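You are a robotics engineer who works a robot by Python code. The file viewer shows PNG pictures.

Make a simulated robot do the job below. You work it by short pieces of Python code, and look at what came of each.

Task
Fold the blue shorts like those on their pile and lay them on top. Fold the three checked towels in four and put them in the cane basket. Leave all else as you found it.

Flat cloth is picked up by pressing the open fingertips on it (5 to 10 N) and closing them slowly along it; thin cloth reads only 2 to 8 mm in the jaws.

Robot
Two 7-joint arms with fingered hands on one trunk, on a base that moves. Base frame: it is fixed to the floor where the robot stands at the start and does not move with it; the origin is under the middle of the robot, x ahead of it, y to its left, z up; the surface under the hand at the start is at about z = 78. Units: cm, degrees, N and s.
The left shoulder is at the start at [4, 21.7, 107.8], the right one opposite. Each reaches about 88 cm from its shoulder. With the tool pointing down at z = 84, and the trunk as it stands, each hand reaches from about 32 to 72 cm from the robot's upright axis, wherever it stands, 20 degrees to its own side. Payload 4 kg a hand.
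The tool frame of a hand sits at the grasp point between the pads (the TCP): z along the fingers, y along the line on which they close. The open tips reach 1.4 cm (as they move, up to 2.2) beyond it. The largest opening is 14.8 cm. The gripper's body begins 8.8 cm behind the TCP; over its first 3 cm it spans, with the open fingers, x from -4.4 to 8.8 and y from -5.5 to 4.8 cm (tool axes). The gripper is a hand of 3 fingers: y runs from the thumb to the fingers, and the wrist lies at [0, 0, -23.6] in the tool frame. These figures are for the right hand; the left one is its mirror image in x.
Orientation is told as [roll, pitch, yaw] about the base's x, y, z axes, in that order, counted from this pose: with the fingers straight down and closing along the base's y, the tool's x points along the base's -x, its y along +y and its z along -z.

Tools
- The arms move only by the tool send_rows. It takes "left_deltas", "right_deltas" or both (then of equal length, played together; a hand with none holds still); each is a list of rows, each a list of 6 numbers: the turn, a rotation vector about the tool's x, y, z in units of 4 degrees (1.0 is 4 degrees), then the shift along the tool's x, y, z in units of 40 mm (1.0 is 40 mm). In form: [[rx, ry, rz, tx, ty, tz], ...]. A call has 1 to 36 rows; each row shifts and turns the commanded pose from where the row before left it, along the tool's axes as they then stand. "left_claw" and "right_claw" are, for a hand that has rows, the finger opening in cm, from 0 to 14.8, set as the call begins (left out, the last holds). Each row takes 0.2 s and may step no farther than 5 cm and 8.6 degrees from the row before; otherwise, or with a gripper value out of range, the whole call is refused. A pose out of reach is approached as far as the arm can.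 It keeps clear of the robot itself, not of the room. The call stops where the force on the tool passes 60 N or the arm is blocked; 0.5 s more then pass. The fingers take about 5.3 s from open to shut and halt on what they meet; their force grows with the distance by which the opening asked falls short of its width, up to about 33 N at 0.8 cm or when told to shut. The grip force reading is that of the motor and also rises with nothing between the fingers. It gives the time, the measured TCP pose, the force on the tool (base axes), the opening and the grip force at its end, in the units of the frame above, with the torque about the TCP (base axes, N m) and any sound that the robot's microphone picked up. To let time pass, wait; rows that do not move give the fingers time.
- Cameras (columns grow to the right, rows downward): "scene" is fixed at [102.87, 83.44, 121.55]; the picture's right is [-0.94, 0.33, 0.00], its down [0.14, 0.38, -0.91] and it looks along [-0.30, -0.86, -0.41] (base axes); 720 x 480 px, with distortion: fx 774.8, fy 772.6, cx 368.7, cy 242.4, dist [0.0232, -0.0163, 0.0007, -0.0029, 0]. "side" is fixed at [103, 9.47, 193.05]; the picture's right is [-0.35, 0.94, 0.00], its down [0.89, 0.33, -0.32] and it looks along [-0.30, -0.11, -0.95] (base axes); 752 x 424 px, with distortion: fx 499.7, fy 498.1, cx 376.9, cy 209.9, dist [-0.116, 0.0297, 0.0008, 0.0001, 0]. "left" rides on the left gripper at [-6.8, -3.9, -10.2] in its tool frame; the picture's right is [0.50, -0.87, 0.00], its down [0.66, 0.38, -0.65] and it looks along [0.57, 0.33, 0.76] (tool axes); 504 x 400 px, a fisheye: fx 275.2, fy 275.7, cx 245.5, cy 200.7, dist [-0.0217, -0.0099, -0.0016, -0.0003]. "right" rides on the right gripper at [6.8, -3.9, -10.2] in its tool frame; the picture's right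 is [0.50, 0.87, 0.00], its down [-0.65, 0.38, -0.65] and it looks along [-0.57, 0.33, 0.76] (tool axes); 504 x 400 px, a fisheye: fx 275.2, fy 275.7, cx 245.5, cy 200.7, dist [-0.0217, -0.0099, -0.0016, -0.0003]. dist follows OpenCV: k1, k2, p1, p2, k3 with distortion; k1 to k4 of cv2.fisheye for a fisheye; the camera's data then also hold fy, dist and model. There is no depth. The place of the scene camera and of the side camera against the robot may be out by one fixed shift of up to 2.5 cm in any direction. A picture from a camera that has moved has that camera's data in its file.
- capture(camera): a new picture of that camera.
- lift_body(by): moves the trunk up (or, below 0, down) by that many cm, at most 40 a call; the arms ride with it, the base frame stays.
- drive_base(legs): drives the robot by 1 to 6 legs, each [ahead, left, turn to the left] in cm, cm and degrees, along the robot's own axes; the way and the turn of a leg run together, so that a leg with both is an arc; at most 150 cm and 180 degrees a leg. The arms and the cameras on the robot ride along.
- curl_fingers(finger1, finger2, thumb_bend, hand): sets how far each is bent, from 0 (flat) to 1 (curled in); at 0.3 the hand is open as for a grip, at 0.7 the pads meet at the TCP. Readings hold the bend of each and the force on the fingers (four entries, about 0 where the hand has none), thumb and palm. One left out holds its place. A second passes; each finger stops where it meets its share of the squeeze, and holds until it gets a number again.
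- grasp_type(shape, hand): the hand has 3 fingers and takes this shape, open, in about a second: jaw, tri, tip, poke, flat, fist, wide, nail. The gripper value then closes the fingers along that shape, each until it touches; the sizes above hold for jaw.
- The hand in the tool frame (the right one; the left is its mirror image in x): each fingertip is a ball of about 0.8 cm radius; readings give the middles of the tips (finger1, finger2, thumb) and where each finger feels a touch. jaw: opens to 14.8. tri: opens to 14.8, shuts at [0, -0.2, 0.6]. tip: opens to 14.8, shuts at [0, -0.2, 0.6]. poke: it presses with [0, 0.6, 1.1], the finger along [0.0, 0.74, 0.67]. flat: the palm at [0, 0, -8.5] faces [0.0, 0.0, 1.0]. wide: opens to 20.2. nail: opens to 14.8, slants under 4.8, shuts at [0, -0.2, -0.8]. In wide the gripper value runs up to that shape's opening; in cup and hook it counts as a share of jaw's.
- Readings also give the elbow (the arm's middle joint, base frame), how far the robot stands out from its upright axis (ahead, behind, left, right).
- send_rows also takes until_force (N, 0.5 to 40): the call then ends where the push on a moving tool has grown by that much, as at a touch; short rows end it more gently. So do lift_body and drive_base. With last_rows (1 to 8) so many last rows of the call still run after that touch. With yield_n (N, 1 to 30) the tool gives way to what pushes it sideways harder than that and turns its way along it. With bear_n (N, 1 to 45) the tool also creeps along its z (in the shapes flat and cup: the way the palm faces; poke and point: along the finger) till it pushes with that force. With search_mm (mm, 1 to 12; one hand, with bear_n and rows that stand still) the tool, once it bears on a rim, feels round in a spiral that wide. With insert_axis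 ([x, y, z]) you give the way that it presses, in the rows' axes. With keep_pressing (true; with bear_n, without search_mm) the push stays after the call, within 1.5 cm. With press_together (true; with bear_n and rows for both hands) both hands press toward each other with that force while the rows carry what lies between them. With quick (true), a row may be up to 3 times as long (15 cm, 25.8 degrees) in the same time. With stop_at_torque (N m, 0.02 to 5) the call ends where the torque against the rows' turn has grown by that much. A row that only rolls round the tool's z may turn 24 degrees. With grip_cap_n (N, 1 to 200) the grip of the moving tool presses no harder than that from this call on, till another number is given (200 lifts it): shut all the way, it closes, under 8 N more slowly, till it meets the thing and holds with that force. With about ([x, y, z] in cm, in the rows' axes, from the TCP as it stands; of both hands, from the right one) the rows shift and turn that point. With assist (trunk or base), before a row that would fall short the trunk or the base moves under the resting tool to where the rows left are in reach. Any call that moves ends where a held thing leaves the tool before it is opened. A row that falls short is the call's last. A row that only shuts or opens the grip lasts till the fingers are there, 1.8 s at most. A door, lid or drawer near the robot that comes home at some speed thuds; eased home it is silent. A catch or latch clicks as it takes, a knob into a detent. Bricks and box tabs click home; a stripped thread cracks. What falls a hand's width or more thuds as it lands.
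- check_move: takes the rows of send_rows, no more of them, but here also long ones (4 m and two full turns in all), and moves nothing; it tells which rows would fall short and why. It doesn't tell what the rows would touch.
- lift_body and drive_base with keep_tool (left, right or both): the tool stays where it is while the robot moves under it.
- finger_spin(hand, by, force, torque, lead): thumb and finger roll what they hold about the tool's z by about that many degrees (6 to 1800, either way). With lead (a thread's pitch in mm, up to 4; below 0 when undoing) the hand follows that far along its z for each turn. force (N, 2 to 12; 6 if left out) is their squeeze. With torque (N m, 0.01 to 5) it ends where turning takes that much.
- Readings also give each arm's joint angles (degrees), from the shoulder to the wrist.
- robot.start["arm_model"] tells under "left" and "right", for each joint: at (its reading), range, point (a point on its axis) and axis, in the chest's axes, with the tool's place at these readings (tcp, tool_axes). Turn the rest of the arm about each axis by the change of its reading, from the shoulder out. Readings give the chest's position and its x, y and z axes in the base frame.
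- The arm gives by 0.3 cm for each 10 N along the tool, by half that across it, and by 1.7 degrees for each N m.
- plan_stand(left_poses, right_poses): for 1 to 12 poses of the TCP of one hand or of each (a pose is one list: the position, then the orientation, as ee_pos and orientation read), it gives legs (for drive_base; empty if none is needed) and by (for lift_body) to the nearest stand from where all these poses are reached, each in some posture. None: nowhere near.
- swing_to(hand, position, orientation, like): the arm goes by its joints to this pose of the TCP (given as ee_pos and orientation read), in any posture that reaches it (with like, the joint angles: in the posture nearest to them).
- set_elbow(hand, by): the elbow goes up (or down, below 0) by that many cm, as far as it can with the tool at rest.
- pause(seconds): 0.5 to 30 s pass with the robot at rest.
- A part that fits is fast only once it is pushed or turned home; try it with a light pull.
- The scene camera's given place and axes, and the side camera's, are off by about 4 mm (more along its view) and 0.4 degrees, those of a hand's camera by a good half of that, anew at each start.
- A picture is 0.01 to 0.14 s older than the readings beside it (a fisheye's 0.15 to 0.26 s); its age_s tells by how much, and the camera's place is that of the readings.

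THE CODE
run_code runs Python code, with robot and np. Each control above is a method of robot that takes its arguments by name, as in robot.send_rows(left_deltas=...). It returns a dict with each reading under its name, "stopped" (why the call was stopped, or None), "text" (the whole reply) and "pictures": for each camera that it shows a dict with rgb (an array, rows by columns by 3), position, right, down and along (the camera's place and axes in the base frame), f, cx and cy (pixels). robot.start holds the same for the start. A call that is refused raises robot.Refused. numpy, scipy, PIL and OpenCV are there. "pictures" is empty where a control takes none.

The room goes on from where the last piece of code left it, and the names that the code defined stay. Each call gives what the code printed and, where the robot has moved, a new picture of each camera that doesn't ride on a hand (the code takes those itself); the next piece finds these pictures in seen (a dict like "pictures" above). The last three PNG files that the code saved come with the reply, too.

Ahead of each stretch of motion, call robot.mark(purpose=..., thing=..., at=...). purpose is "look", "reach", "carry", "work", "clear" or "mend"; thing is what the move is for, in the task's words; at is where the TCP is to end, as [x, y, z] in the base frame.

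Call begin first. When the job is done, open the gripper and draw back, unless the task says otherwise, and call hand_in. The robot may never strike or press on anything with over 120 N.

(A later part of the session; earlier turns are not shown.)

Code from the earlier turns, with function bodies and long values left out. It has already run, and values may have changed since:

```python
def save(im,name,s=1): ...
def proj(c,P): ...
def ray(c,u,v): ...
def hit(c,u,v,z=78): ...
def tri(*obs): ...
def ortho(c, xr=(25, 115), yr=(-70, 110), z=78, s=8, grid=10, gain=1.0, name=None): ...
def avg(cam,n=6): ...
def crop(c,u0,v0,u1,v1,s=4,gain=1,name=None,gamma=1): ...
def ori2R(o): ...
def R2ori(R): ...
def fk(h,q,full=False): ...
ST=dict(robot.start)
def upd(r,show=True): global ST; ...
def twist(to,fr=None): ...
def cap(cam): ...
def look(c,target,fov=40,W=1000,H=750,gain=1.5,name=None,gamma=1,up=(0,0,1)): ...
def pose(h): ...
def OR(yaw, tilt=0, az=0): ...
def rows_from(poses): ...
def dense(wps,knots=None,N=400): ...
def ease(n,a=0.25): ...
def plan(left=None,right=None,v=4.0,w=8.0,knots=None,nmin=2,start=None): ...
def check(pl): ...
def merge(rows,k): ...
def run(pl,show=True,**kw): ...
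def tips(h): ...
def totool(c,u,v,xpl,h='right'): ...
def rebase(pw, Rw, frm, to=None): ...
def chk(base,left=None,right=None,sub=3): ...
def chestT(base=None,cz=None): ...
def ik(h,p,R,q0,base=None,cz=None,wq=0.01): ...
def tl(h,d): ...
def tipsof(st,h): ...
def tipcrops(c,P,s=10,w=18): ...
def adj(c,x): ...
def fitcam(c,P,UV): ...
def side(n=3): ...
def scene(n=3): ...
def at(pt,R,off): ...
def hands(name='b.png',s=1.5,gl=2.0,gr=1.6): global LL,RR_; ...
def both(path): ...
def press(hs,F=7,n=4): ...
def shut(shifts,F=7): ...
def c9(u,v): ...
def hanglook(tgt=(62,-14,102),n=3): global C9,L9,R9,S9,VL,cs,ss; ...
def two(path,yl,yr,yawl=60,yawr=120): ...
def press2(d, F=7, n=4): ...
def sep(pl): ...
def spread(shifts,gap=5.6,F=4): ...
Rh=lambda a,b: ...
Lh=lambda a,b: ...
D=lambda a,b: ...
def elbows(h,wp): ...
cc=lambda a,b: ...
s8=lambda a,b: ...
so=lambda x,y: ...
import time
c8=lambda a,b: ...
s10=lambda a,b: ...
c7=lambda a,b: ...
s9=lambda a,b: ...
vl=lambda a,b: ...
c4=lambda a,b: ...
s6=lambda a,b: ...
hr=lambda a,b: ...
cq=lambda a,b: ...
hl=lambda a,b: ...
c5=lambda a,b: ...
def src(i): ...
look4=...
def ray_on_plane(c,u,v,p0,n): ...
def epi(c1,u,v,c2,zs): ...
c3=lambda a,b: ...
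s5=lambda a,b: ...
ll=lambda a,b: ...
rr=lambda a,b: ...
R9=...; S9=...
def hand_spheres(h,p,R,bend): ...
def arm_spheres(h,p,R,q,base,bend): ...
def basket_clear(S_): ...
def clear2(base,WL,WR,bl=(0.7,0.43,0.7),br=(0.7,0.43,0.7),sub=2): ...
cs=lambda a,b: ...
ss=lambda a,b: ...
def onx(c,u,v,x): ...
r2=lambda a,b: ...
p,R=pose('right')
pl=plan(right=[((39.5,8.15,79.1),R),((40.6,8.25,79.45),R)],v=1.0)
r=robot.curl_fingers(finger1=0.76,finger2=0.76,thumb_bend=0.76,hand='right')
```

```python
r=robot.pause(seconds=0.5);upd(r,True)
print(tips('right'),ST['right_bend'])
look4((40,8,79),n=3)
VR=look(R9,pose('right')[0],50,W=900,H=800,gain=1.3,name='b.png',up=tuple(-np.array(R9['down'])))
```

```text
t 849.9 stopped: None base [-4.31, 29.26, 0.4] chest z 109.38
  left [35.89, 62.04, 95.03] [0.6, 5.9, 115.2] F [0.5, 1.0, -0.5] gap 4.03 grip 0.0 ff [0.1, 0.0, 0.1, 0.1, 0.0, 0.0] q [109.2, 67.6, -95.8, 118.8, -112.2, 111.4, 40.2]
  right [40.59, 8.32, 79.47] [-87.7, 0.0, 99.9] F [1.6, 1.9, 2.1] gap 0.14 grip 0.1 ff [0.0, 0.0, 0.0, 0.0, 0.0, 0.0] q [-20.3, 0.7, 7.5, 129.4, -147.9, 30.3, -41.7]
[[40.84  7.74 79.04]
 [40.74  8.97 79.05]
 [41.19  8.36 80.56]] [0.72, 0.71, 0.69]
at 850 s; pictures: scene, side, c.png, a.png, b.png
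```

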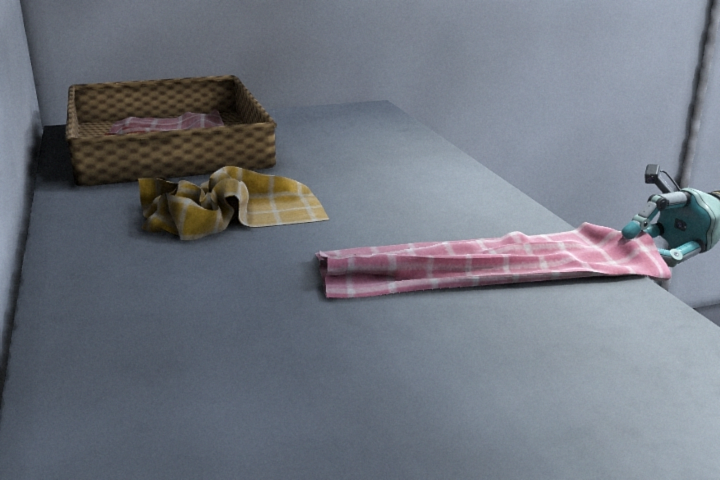

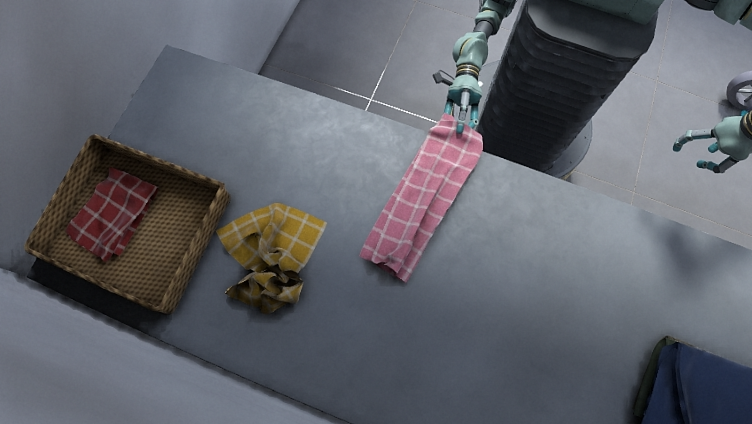

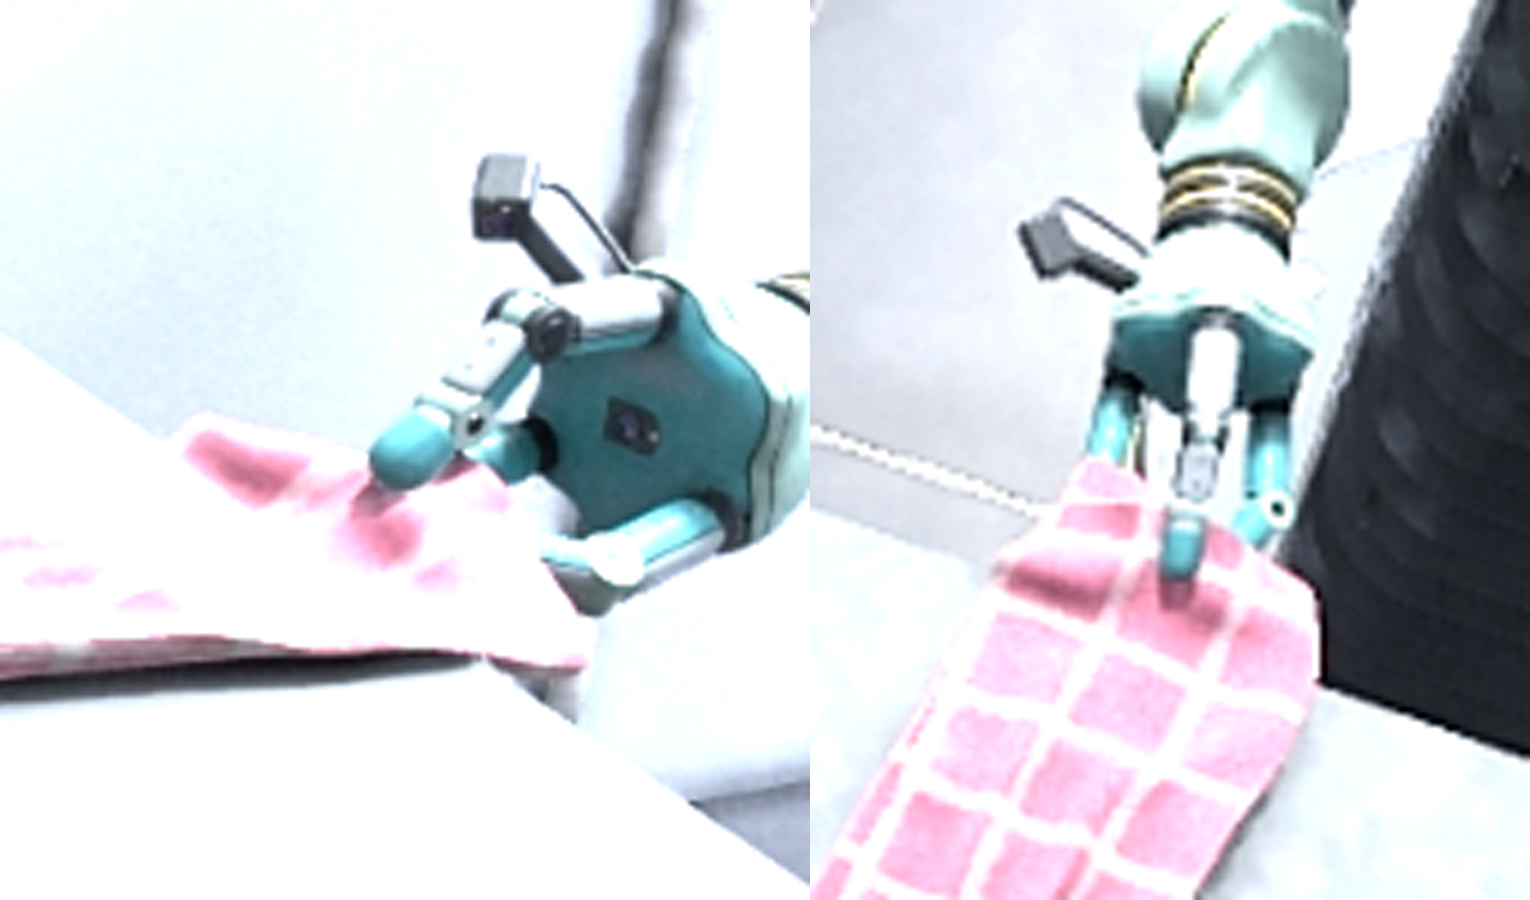

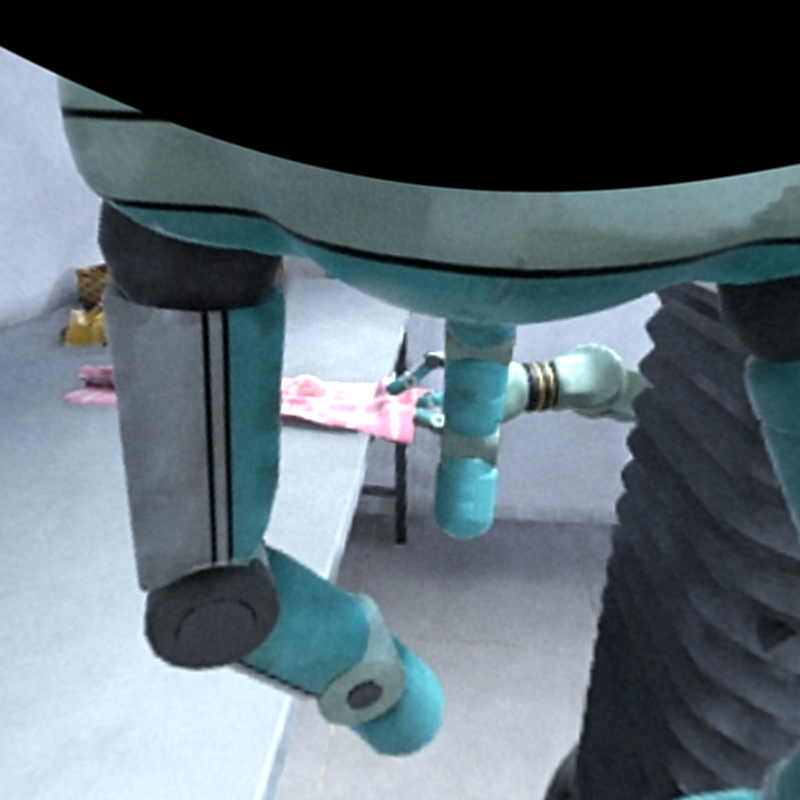

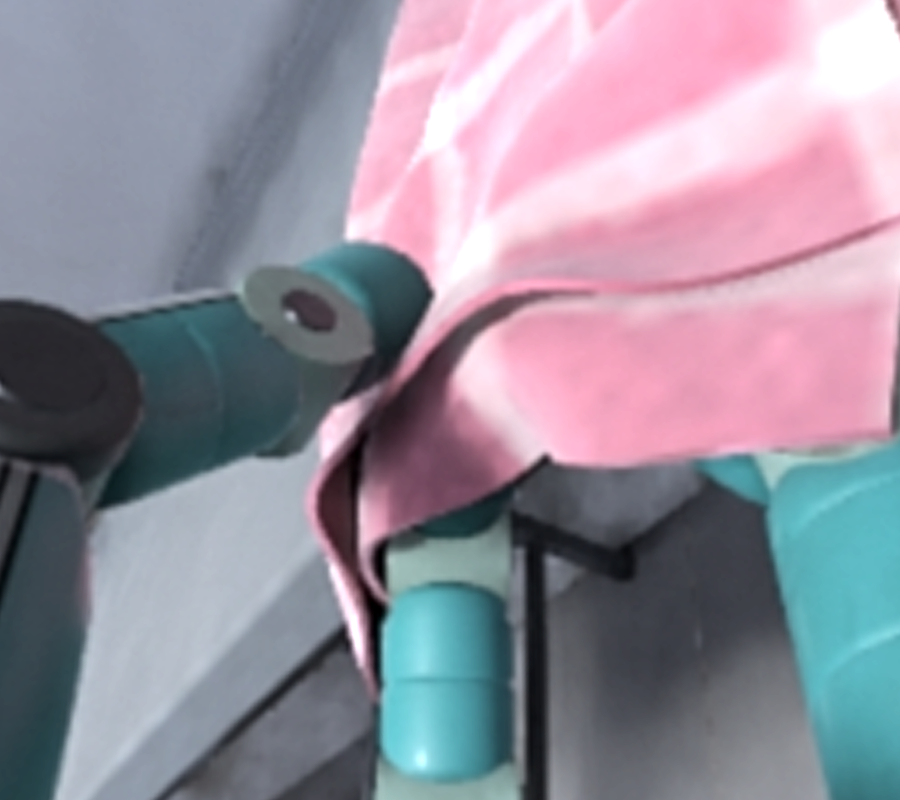

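```python
print(r['text'])
import re
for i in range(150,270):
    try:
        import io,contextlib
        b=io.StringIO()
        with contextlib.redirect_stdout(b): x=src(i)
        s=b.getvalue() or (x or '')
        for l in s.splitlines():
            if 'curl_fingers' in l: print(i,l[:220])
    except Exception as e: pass
```

```text
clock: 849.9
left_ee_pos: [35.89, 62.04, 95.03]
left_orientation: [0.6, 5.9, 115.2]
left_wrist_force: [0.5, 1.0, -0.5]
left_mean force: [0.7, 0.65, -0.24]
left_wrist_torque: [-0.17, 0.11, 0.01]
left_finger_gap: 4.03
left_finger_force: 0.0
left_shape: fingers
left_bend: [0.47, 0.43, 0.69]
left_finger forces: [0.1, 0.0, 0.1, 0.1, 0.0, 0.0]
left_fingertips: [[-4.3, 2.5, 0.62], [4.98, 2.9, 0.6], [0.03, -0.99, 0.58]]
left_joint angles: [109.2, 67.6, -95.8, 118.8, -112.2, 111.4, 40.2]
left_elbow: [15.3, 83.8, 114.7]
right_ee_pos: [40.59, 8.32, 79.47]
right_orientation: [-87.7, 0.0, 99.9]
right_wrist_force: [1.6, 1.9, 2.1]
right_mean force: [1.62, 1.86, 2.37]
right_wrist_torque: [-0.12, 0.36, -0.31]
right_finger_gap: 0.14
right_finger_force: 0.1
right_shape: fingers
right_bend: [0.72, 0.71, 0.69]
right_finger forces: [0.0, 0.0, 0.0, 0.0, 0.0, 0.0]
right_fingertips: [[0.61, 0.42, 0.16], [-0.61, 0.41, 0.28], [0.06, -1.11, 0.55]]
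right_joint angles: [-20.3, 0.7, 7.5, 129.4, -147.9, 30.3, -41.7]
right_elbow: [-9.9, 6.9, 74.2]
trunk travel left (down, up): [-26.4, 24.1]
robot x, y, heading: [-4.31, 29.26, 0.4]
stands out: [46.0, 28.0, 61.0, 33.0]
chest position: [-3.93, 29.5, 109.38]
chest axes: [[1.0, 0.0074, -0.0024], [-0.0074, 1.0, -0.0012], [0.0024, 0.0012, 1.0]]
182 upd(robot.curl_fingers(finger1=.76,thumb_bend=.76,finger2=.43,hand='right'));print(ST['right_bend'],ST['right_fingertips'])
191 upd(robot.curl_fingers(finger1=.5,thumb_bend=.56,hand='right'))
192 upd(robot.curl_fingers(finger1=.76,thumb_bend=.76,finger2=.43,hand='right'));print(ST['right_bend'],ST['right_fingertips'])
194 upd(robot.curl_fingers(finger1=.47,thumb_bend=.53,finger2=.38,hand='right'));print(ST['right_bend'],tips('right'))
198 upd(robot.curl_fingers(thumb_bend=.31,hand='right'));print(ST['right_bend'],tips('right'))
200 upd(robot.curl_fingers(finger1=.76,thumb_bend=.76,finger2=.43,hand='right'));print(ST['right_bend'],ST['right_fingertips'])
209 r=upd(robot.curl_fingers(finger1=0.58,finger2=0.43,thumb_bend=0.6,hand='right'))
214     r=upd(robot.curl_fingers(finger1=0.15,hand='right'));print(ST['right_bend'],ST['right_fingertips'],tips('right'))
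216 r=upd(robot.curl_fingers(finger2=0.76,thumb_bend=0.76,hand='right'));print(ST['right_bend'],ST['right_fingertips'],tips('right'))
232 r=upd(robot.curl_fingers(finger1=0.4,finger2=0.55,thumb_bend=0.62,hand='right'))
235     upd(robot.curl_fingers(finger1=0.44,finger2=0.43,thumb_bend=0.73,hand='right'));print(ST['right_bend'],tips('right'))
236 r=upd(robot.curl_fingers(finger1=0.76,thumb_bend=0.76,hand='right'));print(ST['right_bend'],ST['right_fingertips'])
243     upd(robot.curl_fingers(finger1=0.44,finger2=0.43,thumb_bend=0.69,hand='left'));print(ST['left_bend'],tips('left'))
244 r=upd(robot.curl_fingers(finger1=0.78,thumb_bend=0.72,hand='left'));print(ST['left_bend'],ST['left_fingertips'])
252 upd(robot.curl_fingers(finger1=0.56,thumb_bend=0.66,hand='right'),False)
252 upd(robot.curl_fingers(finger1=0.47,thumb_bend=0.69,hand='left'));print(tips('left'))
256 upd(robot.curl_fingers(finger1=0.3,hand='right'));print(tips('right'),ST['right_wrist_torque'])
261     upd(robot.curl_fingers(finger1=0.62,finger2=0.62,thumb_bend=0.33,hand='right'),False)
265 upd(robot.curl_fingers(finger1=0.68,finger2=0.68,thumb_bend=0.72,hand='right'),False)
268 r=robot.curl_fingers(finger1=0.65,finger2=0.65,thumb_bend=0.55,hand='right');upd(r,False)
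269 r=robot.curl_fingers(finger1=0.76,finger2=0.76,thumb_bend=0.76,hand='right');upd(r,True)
at 850 s; pictures: none, as the robot has not moved
```

```python
r=robot.send_rows(right_deltas=[[0]*6],right_claw=0);upd(r,True)
print(ST['right_fingertips'],ST['right_bend'])
R9=avg('right',2)
VR=look(R9,pose('right')[0],50,W=900,H=800,gain=1.3,name='b.png',up=tuple(-np.array(R9['down'])))
```

```text
t 851.3 stopped: None base [-4.31, 29.26, 0.4] chest z 109.38
  left [35.89, 62.04, 95.03] [0.6, 5.9, 115.2] F [0.4, 0.6, -0.3] gap 4.03 grip 0.0 ff [0.1, 0.0, 0.0, 0.1, 0.0, 0.0] q [109.2, 67.6, -95.8, 118.8, -112.2, 111.4, 40.2]
  right [40.59, 8.31, 79.47] [-87.6, 0.0, 99.9] F [1.3, 2.1, 2.4] gap 0.4 grip 32.7 ff [0.1, 0.0, 0.0, 0.0, 0.1, 0.0] q [-20.3, 0.7, 7.5, 129.4, -147.9, 30.3, -41.7]
[[0.26, 0.54, 0.6], [-0.58, 0.48, 0.36], [0.02, -0.82, 0.45]] [0.71, 0.71, 0.68]
at 851 s; pictures: scene, side, b.png
```

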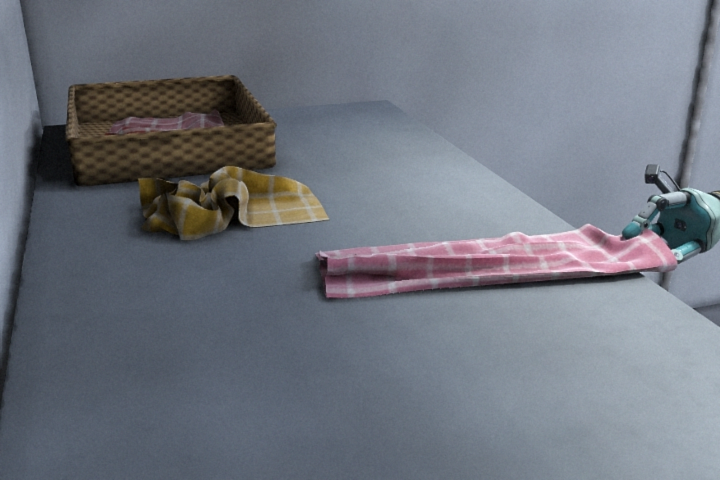

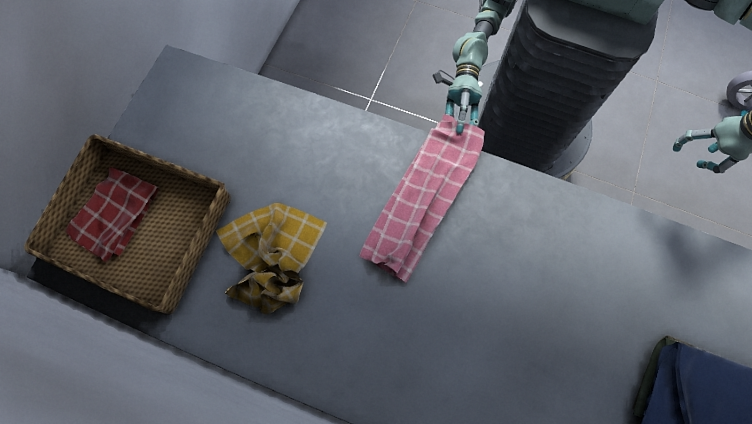

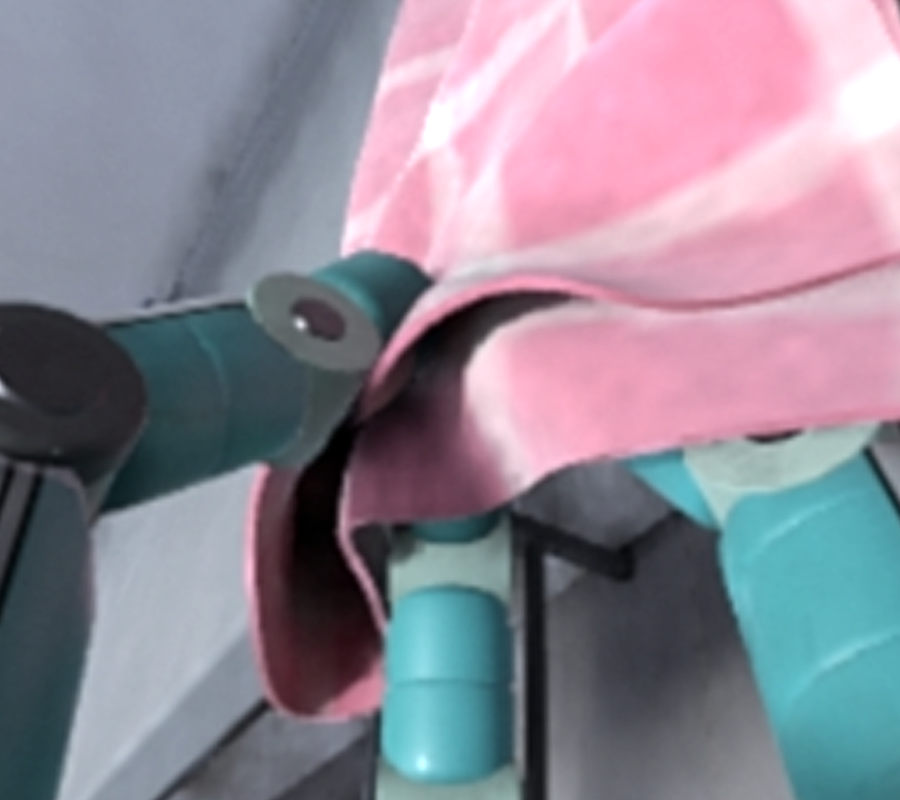

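```python
WP=[((46.5,8.2,84.0),OR(98,81,188)),((53.5,8.1,92.5),OR(95,68,185)),((56,8,107),OR(92,52,182)),((56,8,122),OR(90,41,180)),((56,8,133),OR(90,36,180))]
pl=plan(right=WP,v=3.0,w=6)
print(len(pl['right_deltas']));print(check(pl)['text'])
elbows('right',WP)
```

```text
26
26 rows: right hand would fall short: row 4, 5, 6, 7, 8, 9, 10, 11, 12, 13, 14, 15, 16, 17, 18, 19, 20, 21, 22, 23, 24, 25, 26 (row 4: the arm would meet the robot's body; short by 1.6 cm and 1.0 degrees; another posture of the arm reaches the last pose; with assist the robot looks for a place from which the rows are in reach)
right fingertips at the last pose, as now bent (base frame): [[55.8, 7.8, 132.3], [55.7, 8.7, 132.5], [56.9, 8.1, 133.2]]
right hand would fall short: row 4, 5, 6, 7, 8, 9, 10, 11, 12, 13, 14, 15, 16, 17, 18, 19, 20, 21, 22, 23, 24, 25, 26 (row 4: the arm would meet the robot's body; short by 1.6 cm and 1.0 degrees; another posture of the arm reaches the last pose; with assist the robot looks for a place from which the rows are in reach)
right fingertips at the last pose, as now bent (base frame): [[55.8, 7.8, 132.3], [55.7, 8.7, 132.5], [56.9, 8.1, 133.2]]
[46.5  8.2 84. ] err 0.90 elbow [ 2.8 19.4 74.9]
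[53.5  8.1 92.5] err 5.49 elbow [ 20.2 -22.5 103.7]
[ 56   8 107] err 0.00 elbow [ 26.4 -17.3 114.5]
[ 56   8 122] err 0.00 elbow [ 26.7 -11.7 125.6]
[ 56   8 133] err 0.00 elbow [ 25.1  -4.  133.5]
at 851 s; pictures: scene, side
```

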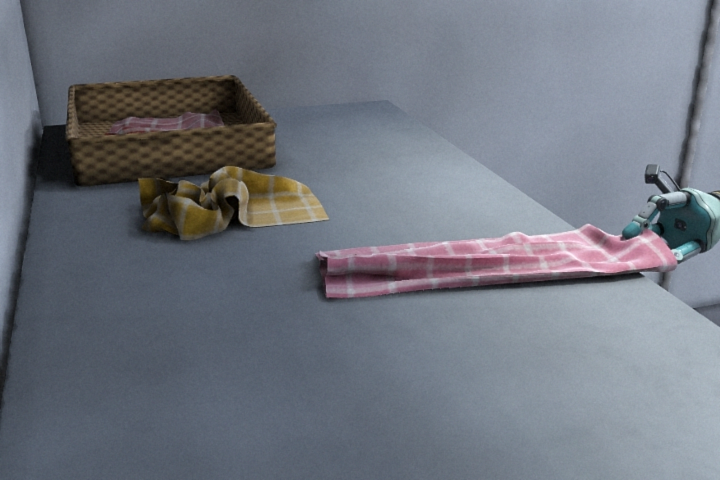

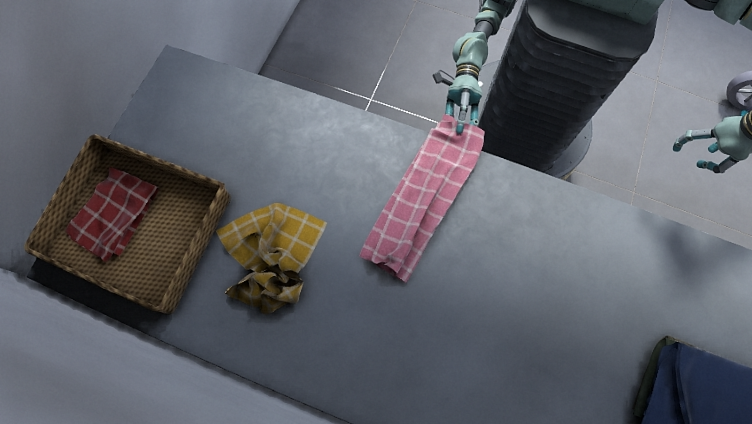

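```python
def tst(WP,v=3.0,w=6):
    pl=plan(right=WP,v=v,w=w);t=check(pl)['text'].splitlines()[0]
    print(len(pl['right_deltas']),re.sub(r'row (\d+)(, \d+)+',r'row \1..',t)[:230]);return pl
for nm,WP in dict(
 a=[((47,7,83.0),OR(105,88,195)),((55,5,90),OR(110,82,200)),((60,3,102),OR(110,68,200)),((58,3,118),OR(100,50,190)),((56,5,133),OR(90,36,180))],
 b=[((47,8,83.0),OR(100,90,190)),((55,8,90),OR(100,90,190)),((60,8,102),OR(100,80,190)),((60,8,118),OR(95,65,185)),((60,8,133),OR(90,55,180))],
 c=[((45,6,83.0),OR(112,86,202)),((50,2,90),OR(120,78,210)),((54,0,102),OR(120,62,210)),((56,2,118),OR(105,48,195)),((56,5,133),OR(90,36,180))],
 d=[((47,8,83.0),OR(100,90,190)),((55,8,90),OR(100,90,190))],
 e=[((44,8,81.0),OR(100,90,190))],
 f=[((47,4,83.0),OR(100,88,190)),((55,-2,90),OR(100,82,190)),((60,-5,102),OR(100,68,190)),((58,-5,118),OR(95,50,185)),((56,-5,133),OR(90,36,180))],
).items():
    print(nm,end=' ');tst(WP)
print(robot.start['arm_model']['right'])
```

```text
a 27 rows: every row is in reach
right fingertips at the last pose, as now bent (base frame): [[55.8, 4.7, 132.2], [55.7, 5.6, 132.5], [56.9, 5.0, 133.1]]
27 every row is in reach
b 27 rows: right hand would fall short: row 8, 9, 10, 11, 12, 13, 14, 15, 16, 17, 18, 19, 20, 21, 22, 23, 24, 25, 26, 27 (row 8: the arm would meet the robot's body; short by 1.1 cm and 0.0 degrees; another posture of the arm reaches the last pose; with assist the robot looks for a place from which the rows are in reach)
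right fingertips at the last pose, as now bent (base frame): [[60.1, 7.7, 132.3], [59.9, 8.6, 132.4], [60.8, 8.0, 133.5]]
27 right hand would fall short: row 8.. (row 8: the arm would meet the robot's body; short by 1.1 cm and 0.0 degrees; another posture of the arm reaches the last pose; with assist the robot looks for a place from which the rows are i
c 26 rows: every row is in reach
right fingertips at the last pose, as now bent (base frame): [[55.9, 4.7, 132.2], [55.7, 5.6, 132.5], [56.9, 5.0, 133.2]]
26 every row is in reach
d 8 rows: right hand would fall short: row 7, 8 (row 7: the arm would meet the robot's body; short by 2.5 cm and 0.0 degrees; another posture of the arm reaches the last pose; with assist the robot looks for a place from which the rows are in reach)
right fingertips at the last pose, as now bent (base frame): [[55.7, 7.8, 89.5], [55.2, 8.7, 89.5], [55.5, 8.1, 90.9]]
8 right hand would fall short: row 7.. (row 7: the arm would meet the robot's body; short by 2.5 cm and 0.0 degrees; another posture of the arm reaches the last pose; with assist the robot looks for a place from which the rows are i
e 2 rows: every row is in reach
right fingertips at the last pose, as now bent (base frame): [[44.7, 7.8, 80.5], [44.3, 8.6, 80.5], [44.5, 8.1, 81.9]]
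2 every row is in reach
f 29 rows: every row is in reach
right fingertips at the last pose, as now bent (base frame): [[55.9, -5.3, 132.2], [55.7, -4.4, 132.5], [56.9, -5.0, 133.1]]
29 every row is in reach
{'at': [109.58, 10.33, -88.93, 92.02, -108.74, 114.78, 134.55], 'range': [[-66.0, 170.0], [-23.0, 147.0], [-147.0, 147.0], [2.0, 144.0], [-164.0, 164.0], [-164.0, 164.0], [-172.0, 172.0]], 'point': [[3.57, -14.83, 0.07], [3.57, -21.84, 0.06], [13.71, -23.81, 3.71], [37.87, -25.45, 12.46], [41.81, -17.1, 14.08], [44.26, 1.59, 15.37], [44.3, 1.61, 9.87]], 'axis': [[0.0, -1.0, -0.0017], [0.3388, 0.0016, -0.9408], [0.9256, -0.1798, 0.333], [-0.3419, -0.02, 0.9395], [0.1295, 0.9892, 0.0682], [-0.6034, 0.6192, -0.5025], [0.0071, 0.0032, -1.0]], 'slides': [False, False, False, False, False, False, False], 'tcp': [44.43, 1.66, -8.2], 'tool_axes': [[-1.0, 0.001, -0.0071], [0.001, 1.0, 0.0032], [0.0071, 0.0032, -1.0]]}
at 851 s; pictures: scene, side
```

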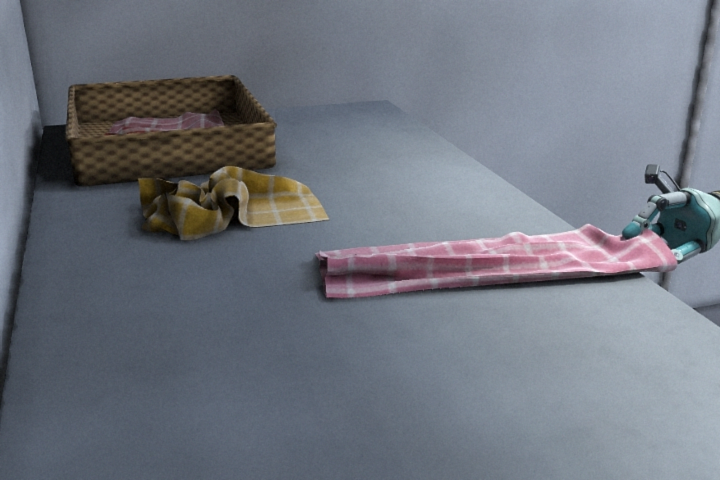

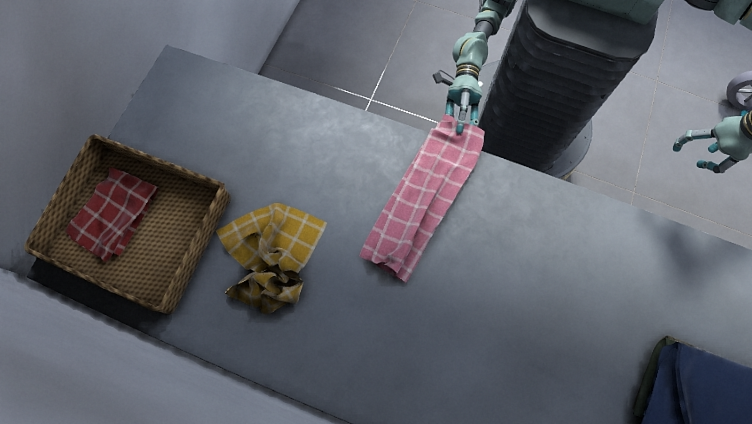

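```python
WP=[((47,7,83.5),OR(105,87,195)),((54.5,5,91),OR(110,80,200)),((59,3.5,103),OR(108,66,198)),((58,4,119),OR(99,49,189)),((56.5,5,133),OR(90,36,180))]
pl=tst(WP)
if 'every row' in check(pl)['text']:
    robot.mark(purpose='carry',thing='pink towel',at=[56.5,5,133])
    r=run(pl)
    hanglook((57,5,110),n=3)
```

```text
27 rows: every row is in reach
right fingertips at the last pose, as now bent (base frame): [[56.4, 4.7, 132.2], [56.2, 5.6, 132.5], [57.4, 5.0, 133.1]]
27 every row is in reach
27 rows: every row is in reach
right fingertips at the last pose, as now bent (base frame): [[56.4, 4.7, 132.2], [56.2, 5.6, 132.5], [57.4, 5.0, 133.1]]
t 857.3 stopped: None base [-4.31, 29.26, 0.4] chest z 109.32
  left [35.91, 62.03, 95.02] [0.6, 5.9, 115.2] F [1.2, 0.6, -1.2] gap 4.03 grip 0.0 ff [0.0, 0.0, 0.0, 0.0, 0.0, 0.0] q [109.2, 67.8, -95.4, 119.1, -112.2, 111.7, 40.2]
  right [56.44, 5.09, 133.03] [-36.1, 0.3, 89.9] F [1.4, 0.9, 0.5] gap 0.41 grip 32.7 ff [0.1, 0.0, 0.0, 0.0, 0.0, 0.0] q [131.5, 25.9, -79.5, 54.3, -140.9, 129.8, -18.2]
side crop 371 10 scene crop 418 0 scale 4
at 859 s; pictures: scene, side, a.png, c.png, b.png
```

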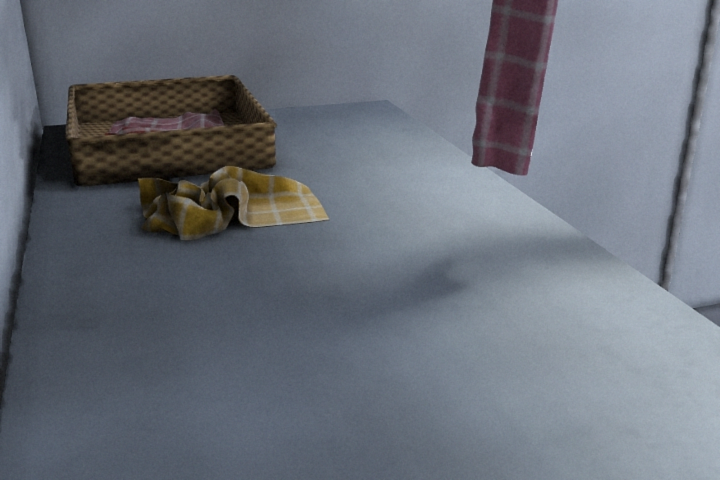

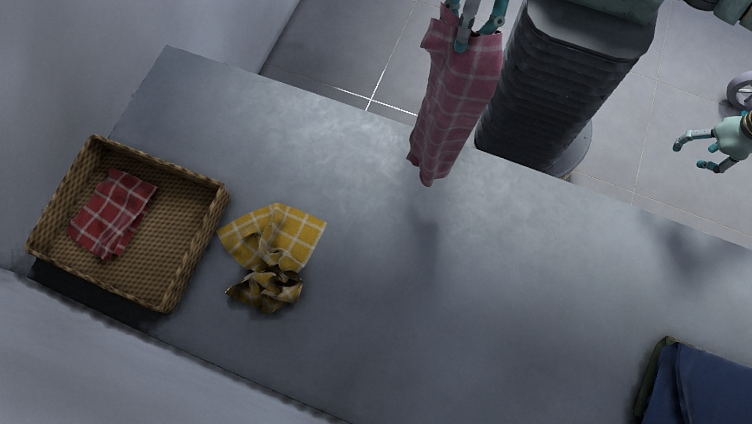

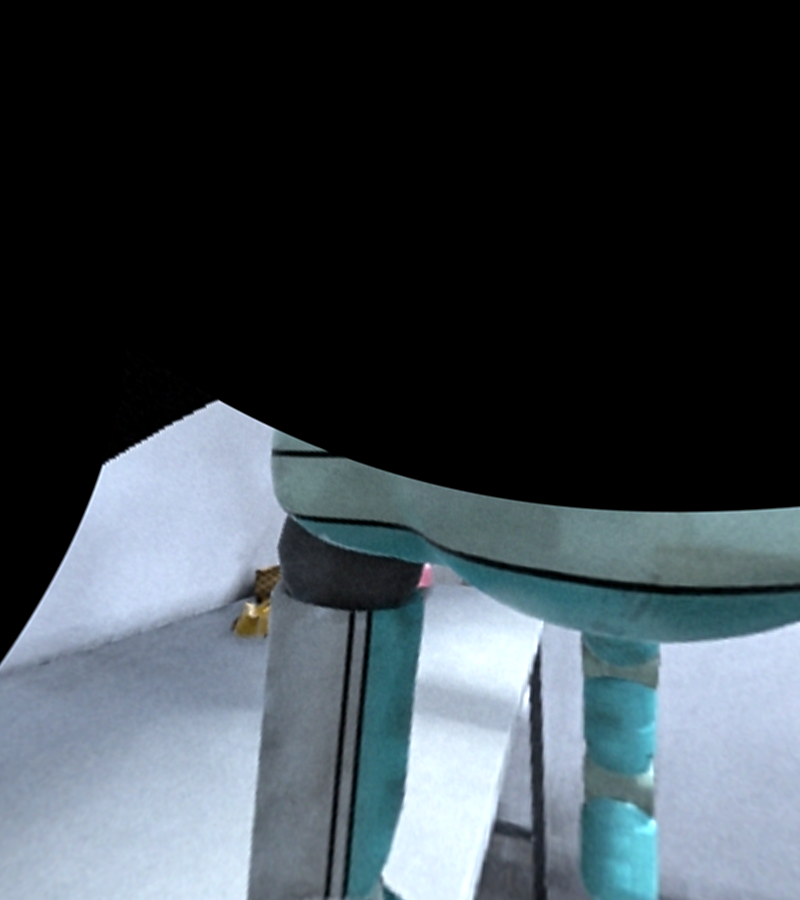

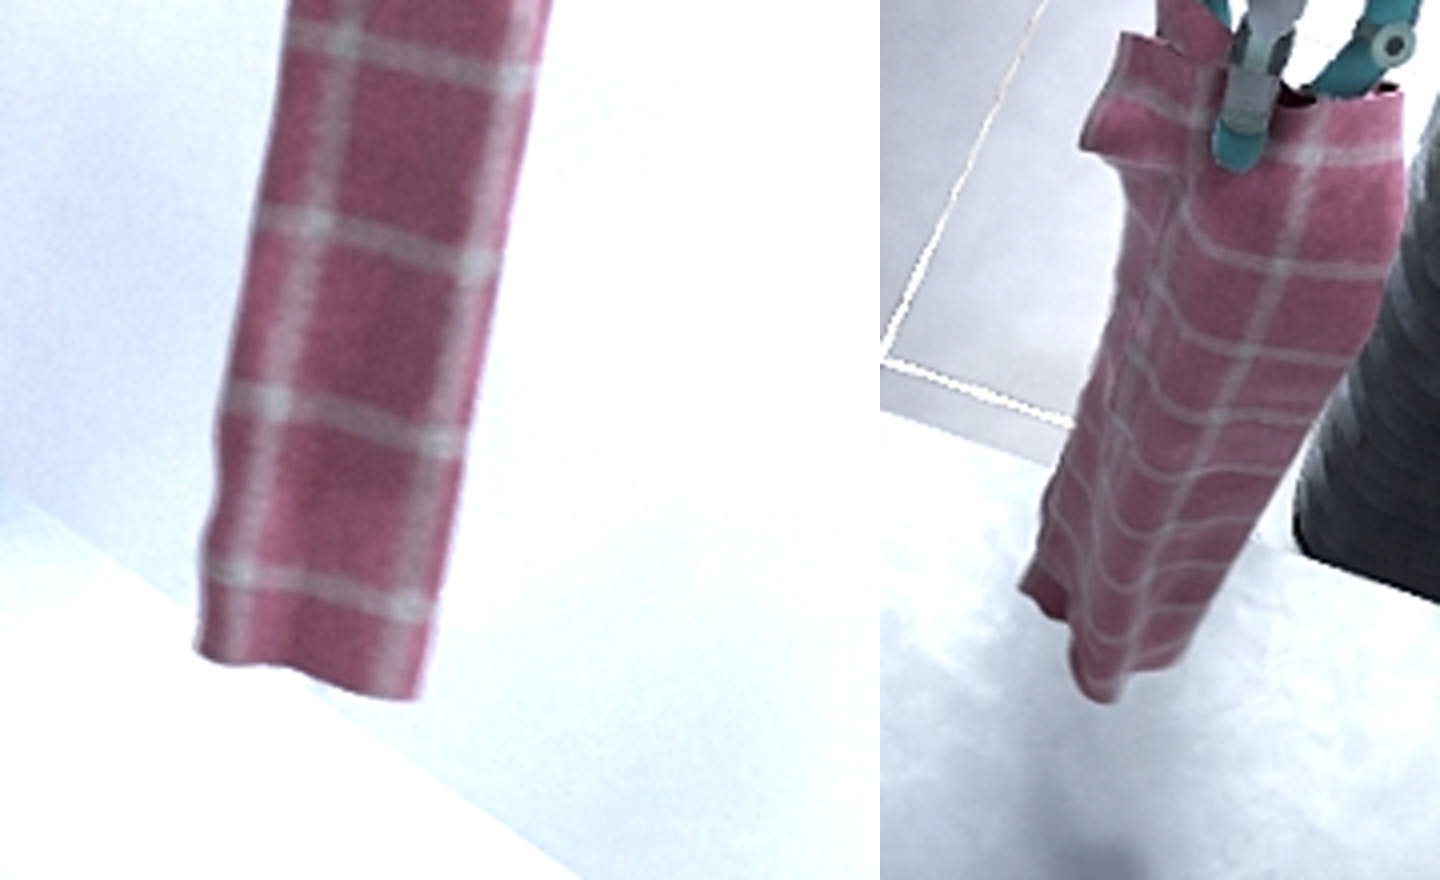

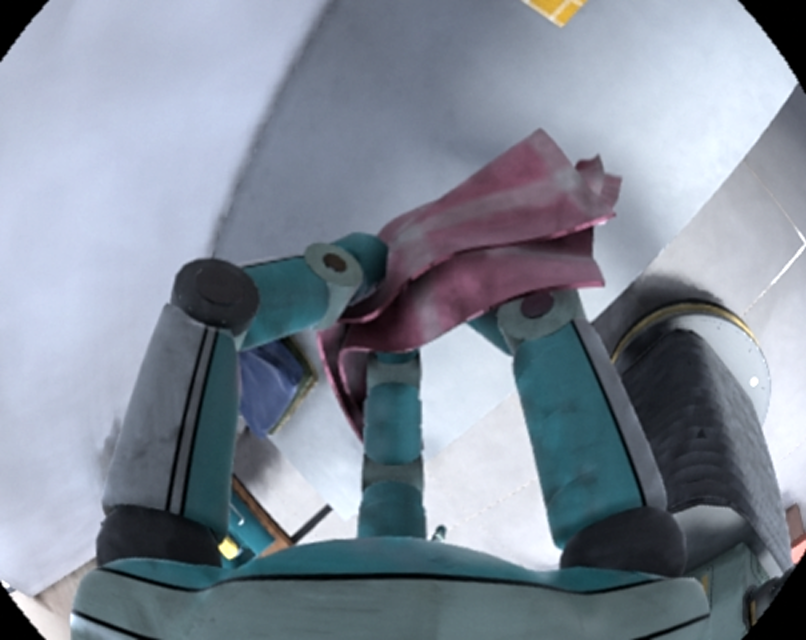

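```python
print('ridge',tri(cs(200,652),ss(1100,702)))
print('fold edge',tri(cs(418,698),ss(1180,665)))
for nm,(a,b) in dict(l=(1020,590),m=(1062,620),k=(1072,660),n=(1125,670)).items(): print(nm,hit(*ss(a,b),91.5).round(1))
for nm,(a,b) in dict(l=(1122,32),l2=(1082,148),r=(1402,92)).items(): print(nm,hit(*ss(a,b),133).round(1))
save(np.hstack([crop(S9,390,0,520,200,5,2.0),crop(R9,250,50,420,250,5,1.8)]),'c.png')
```

```text
ridge (array([63.23,  5.53, 91.53]), [0.31877113042600247, 0.31877113042601035])
fold edge (array([58.59,  9.14, 90.55]), [0.2688516272260812, 0.2688516272260668])
l [58.1 -0.7 91.5]
m [59.   2.1 91.5]
k [61.1  3.4 91.5]
n [60.6  6.3 91.5]
l [ 53.9  -0.5 133. ]
l2 [ 59.4  -0.3 133. ]
r [ 52.8   9.9 133. ]
at 859 s; pictures: c.png
```

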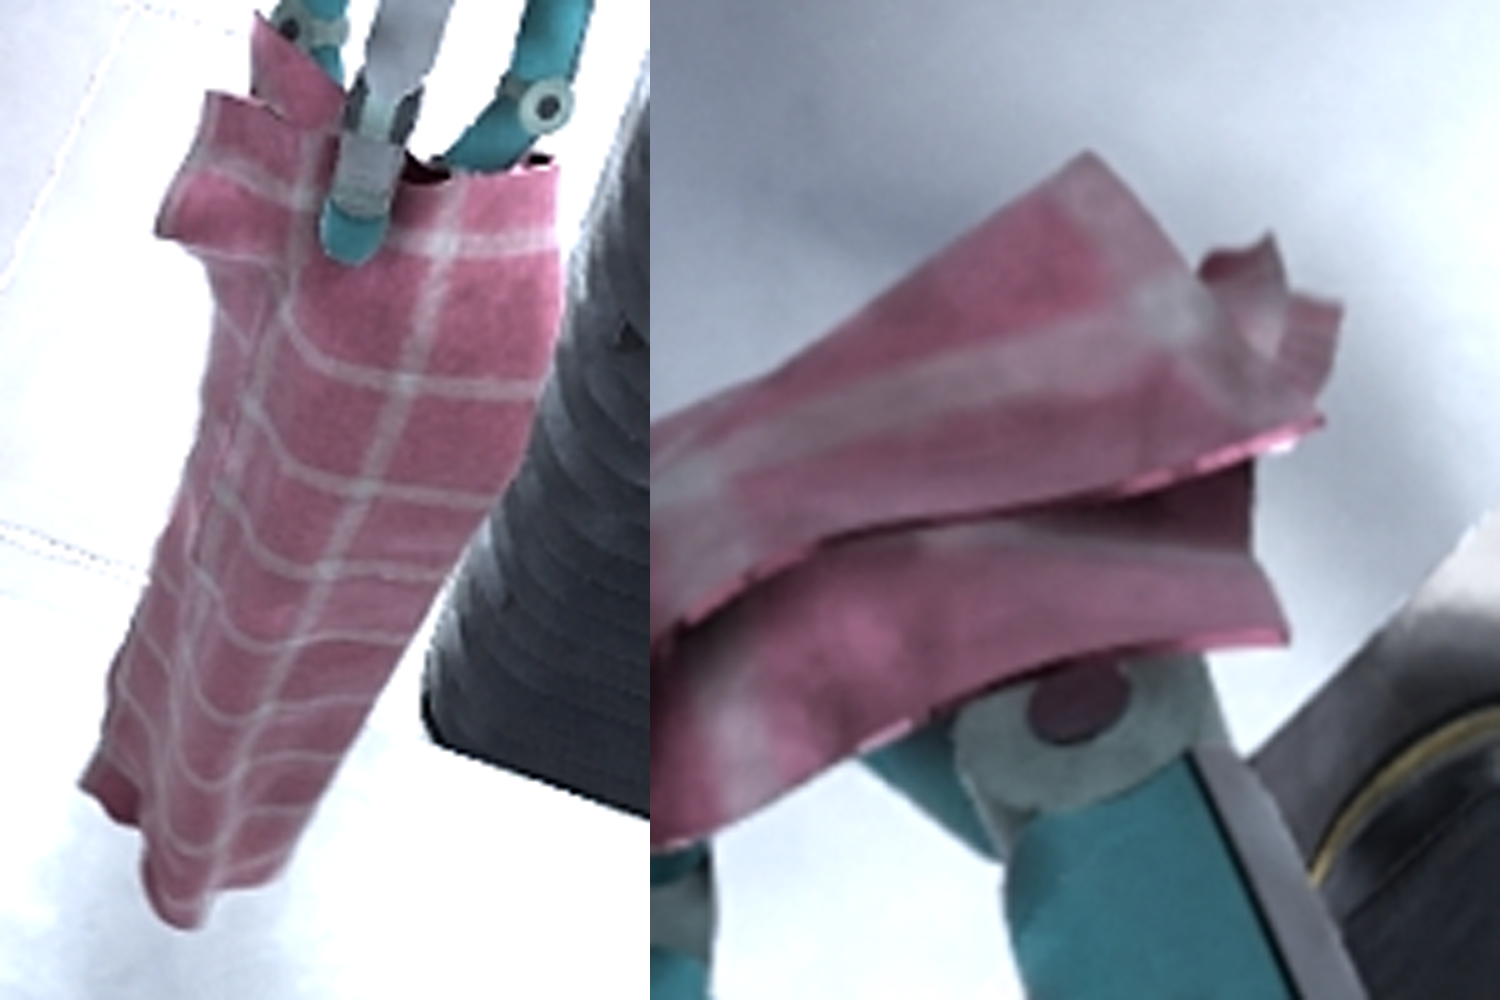

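```python
B=(20.5,-23.5,0)
Y=-47.7
WP=[((78,Y,124),OR(90,33,180)),((78,Y,121),OR(90,33,180)),((83,Y,119),OR(90,36,180)),((89,Y,114.5),OR(90,40,180)),((96,Y,106),OR(90,44,180)),((103,Y,97),OR(90,47,180)),((97,Y,96),OR(90,42,180)),((89,Y,90),OR(90,32,180)),((83.3,Y,82.5),OR(90,22,180))]
r=chk(B,right=WP,sub=3)
if 'every row' in r['text']:
    robot.mark(purpose='carry',thing='pink towel to the cane basket',at=[81.2,-47.7,133])
    upd(robot.drive_base(legs=[twist(B)]))
    print(ST['stands out'])
```

```text
every row is in reach
right fingertips at the last pose, as now bent (base frame): [[58.4, 5.4, 81.7], [58.3, 6.4, 82.0], [59.7, 5.7, 82.3]]
t 863.6 stopped: None base [19.95, -23.35, -0.3] chest z 109.32
  left [60.54, 8.96, 95.02] [0.6, 5.9, 114.5] F [0.8, 1.1, -0.6] gap 4.03 grip 0.0 ff [0.0, 0.0, 0.0, 0.0, 0.0, 0.1] q [109.2, 67.8, -95.4, 119.1, -112.2, 111.7, 40.2]
  right [80.41, -48.27, 132.97] [-36.1, 0.3, 89.2] F [0.1, 0.5, 0.7] gap 0.41 grip 32.5 ff [0.1, 0.1, 0.0, 0.1, 0.0, 0.0] q [131.5, 25.9, -79.5, 54.4, -141.0, 129.7, -18.2]
[63.0, 28.0, 61.0, 42.0]
at 864 s; pictures: scene, side
```

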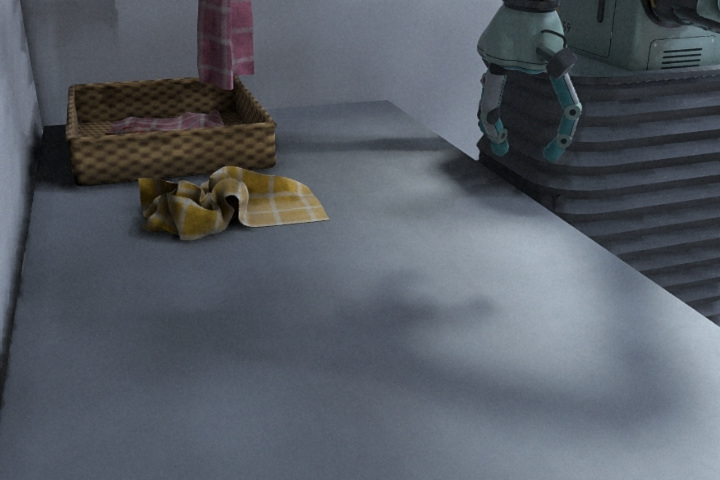

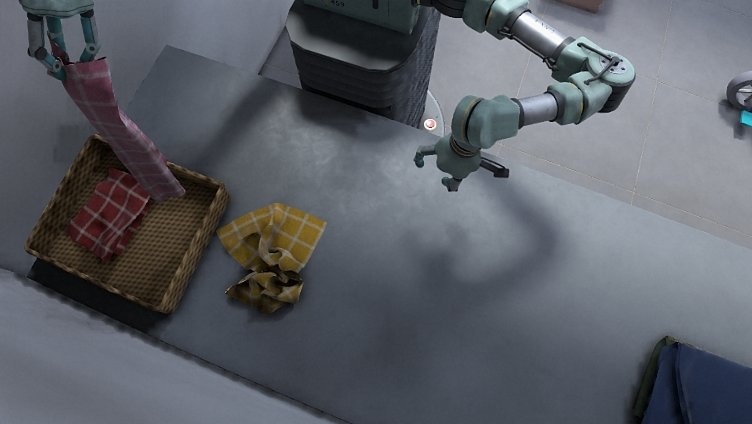

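```python
time.sleep(1.5)
C9=scene(3);S9=side(3);R9=avg('right',2)
save(np.hstack([crop(C9,150,0,310,180,5,2.0),crop(S9,20,20,220,245,4,2.2)]),'c.png')
cs=lambda a,b:(C9,150+(a+.5)/5-.5,(b+.5)/5-.5)
ss=lambda a,b:(S9,20+(a-800+.5)/4-.5,20+(b+.5)/4-.5)
save(np.clip(R9['rgb']*1.6,0,255).astype(np.uint8),'b.png',2)
```

```text
at 867 s; pictures: c.png, b.png
```

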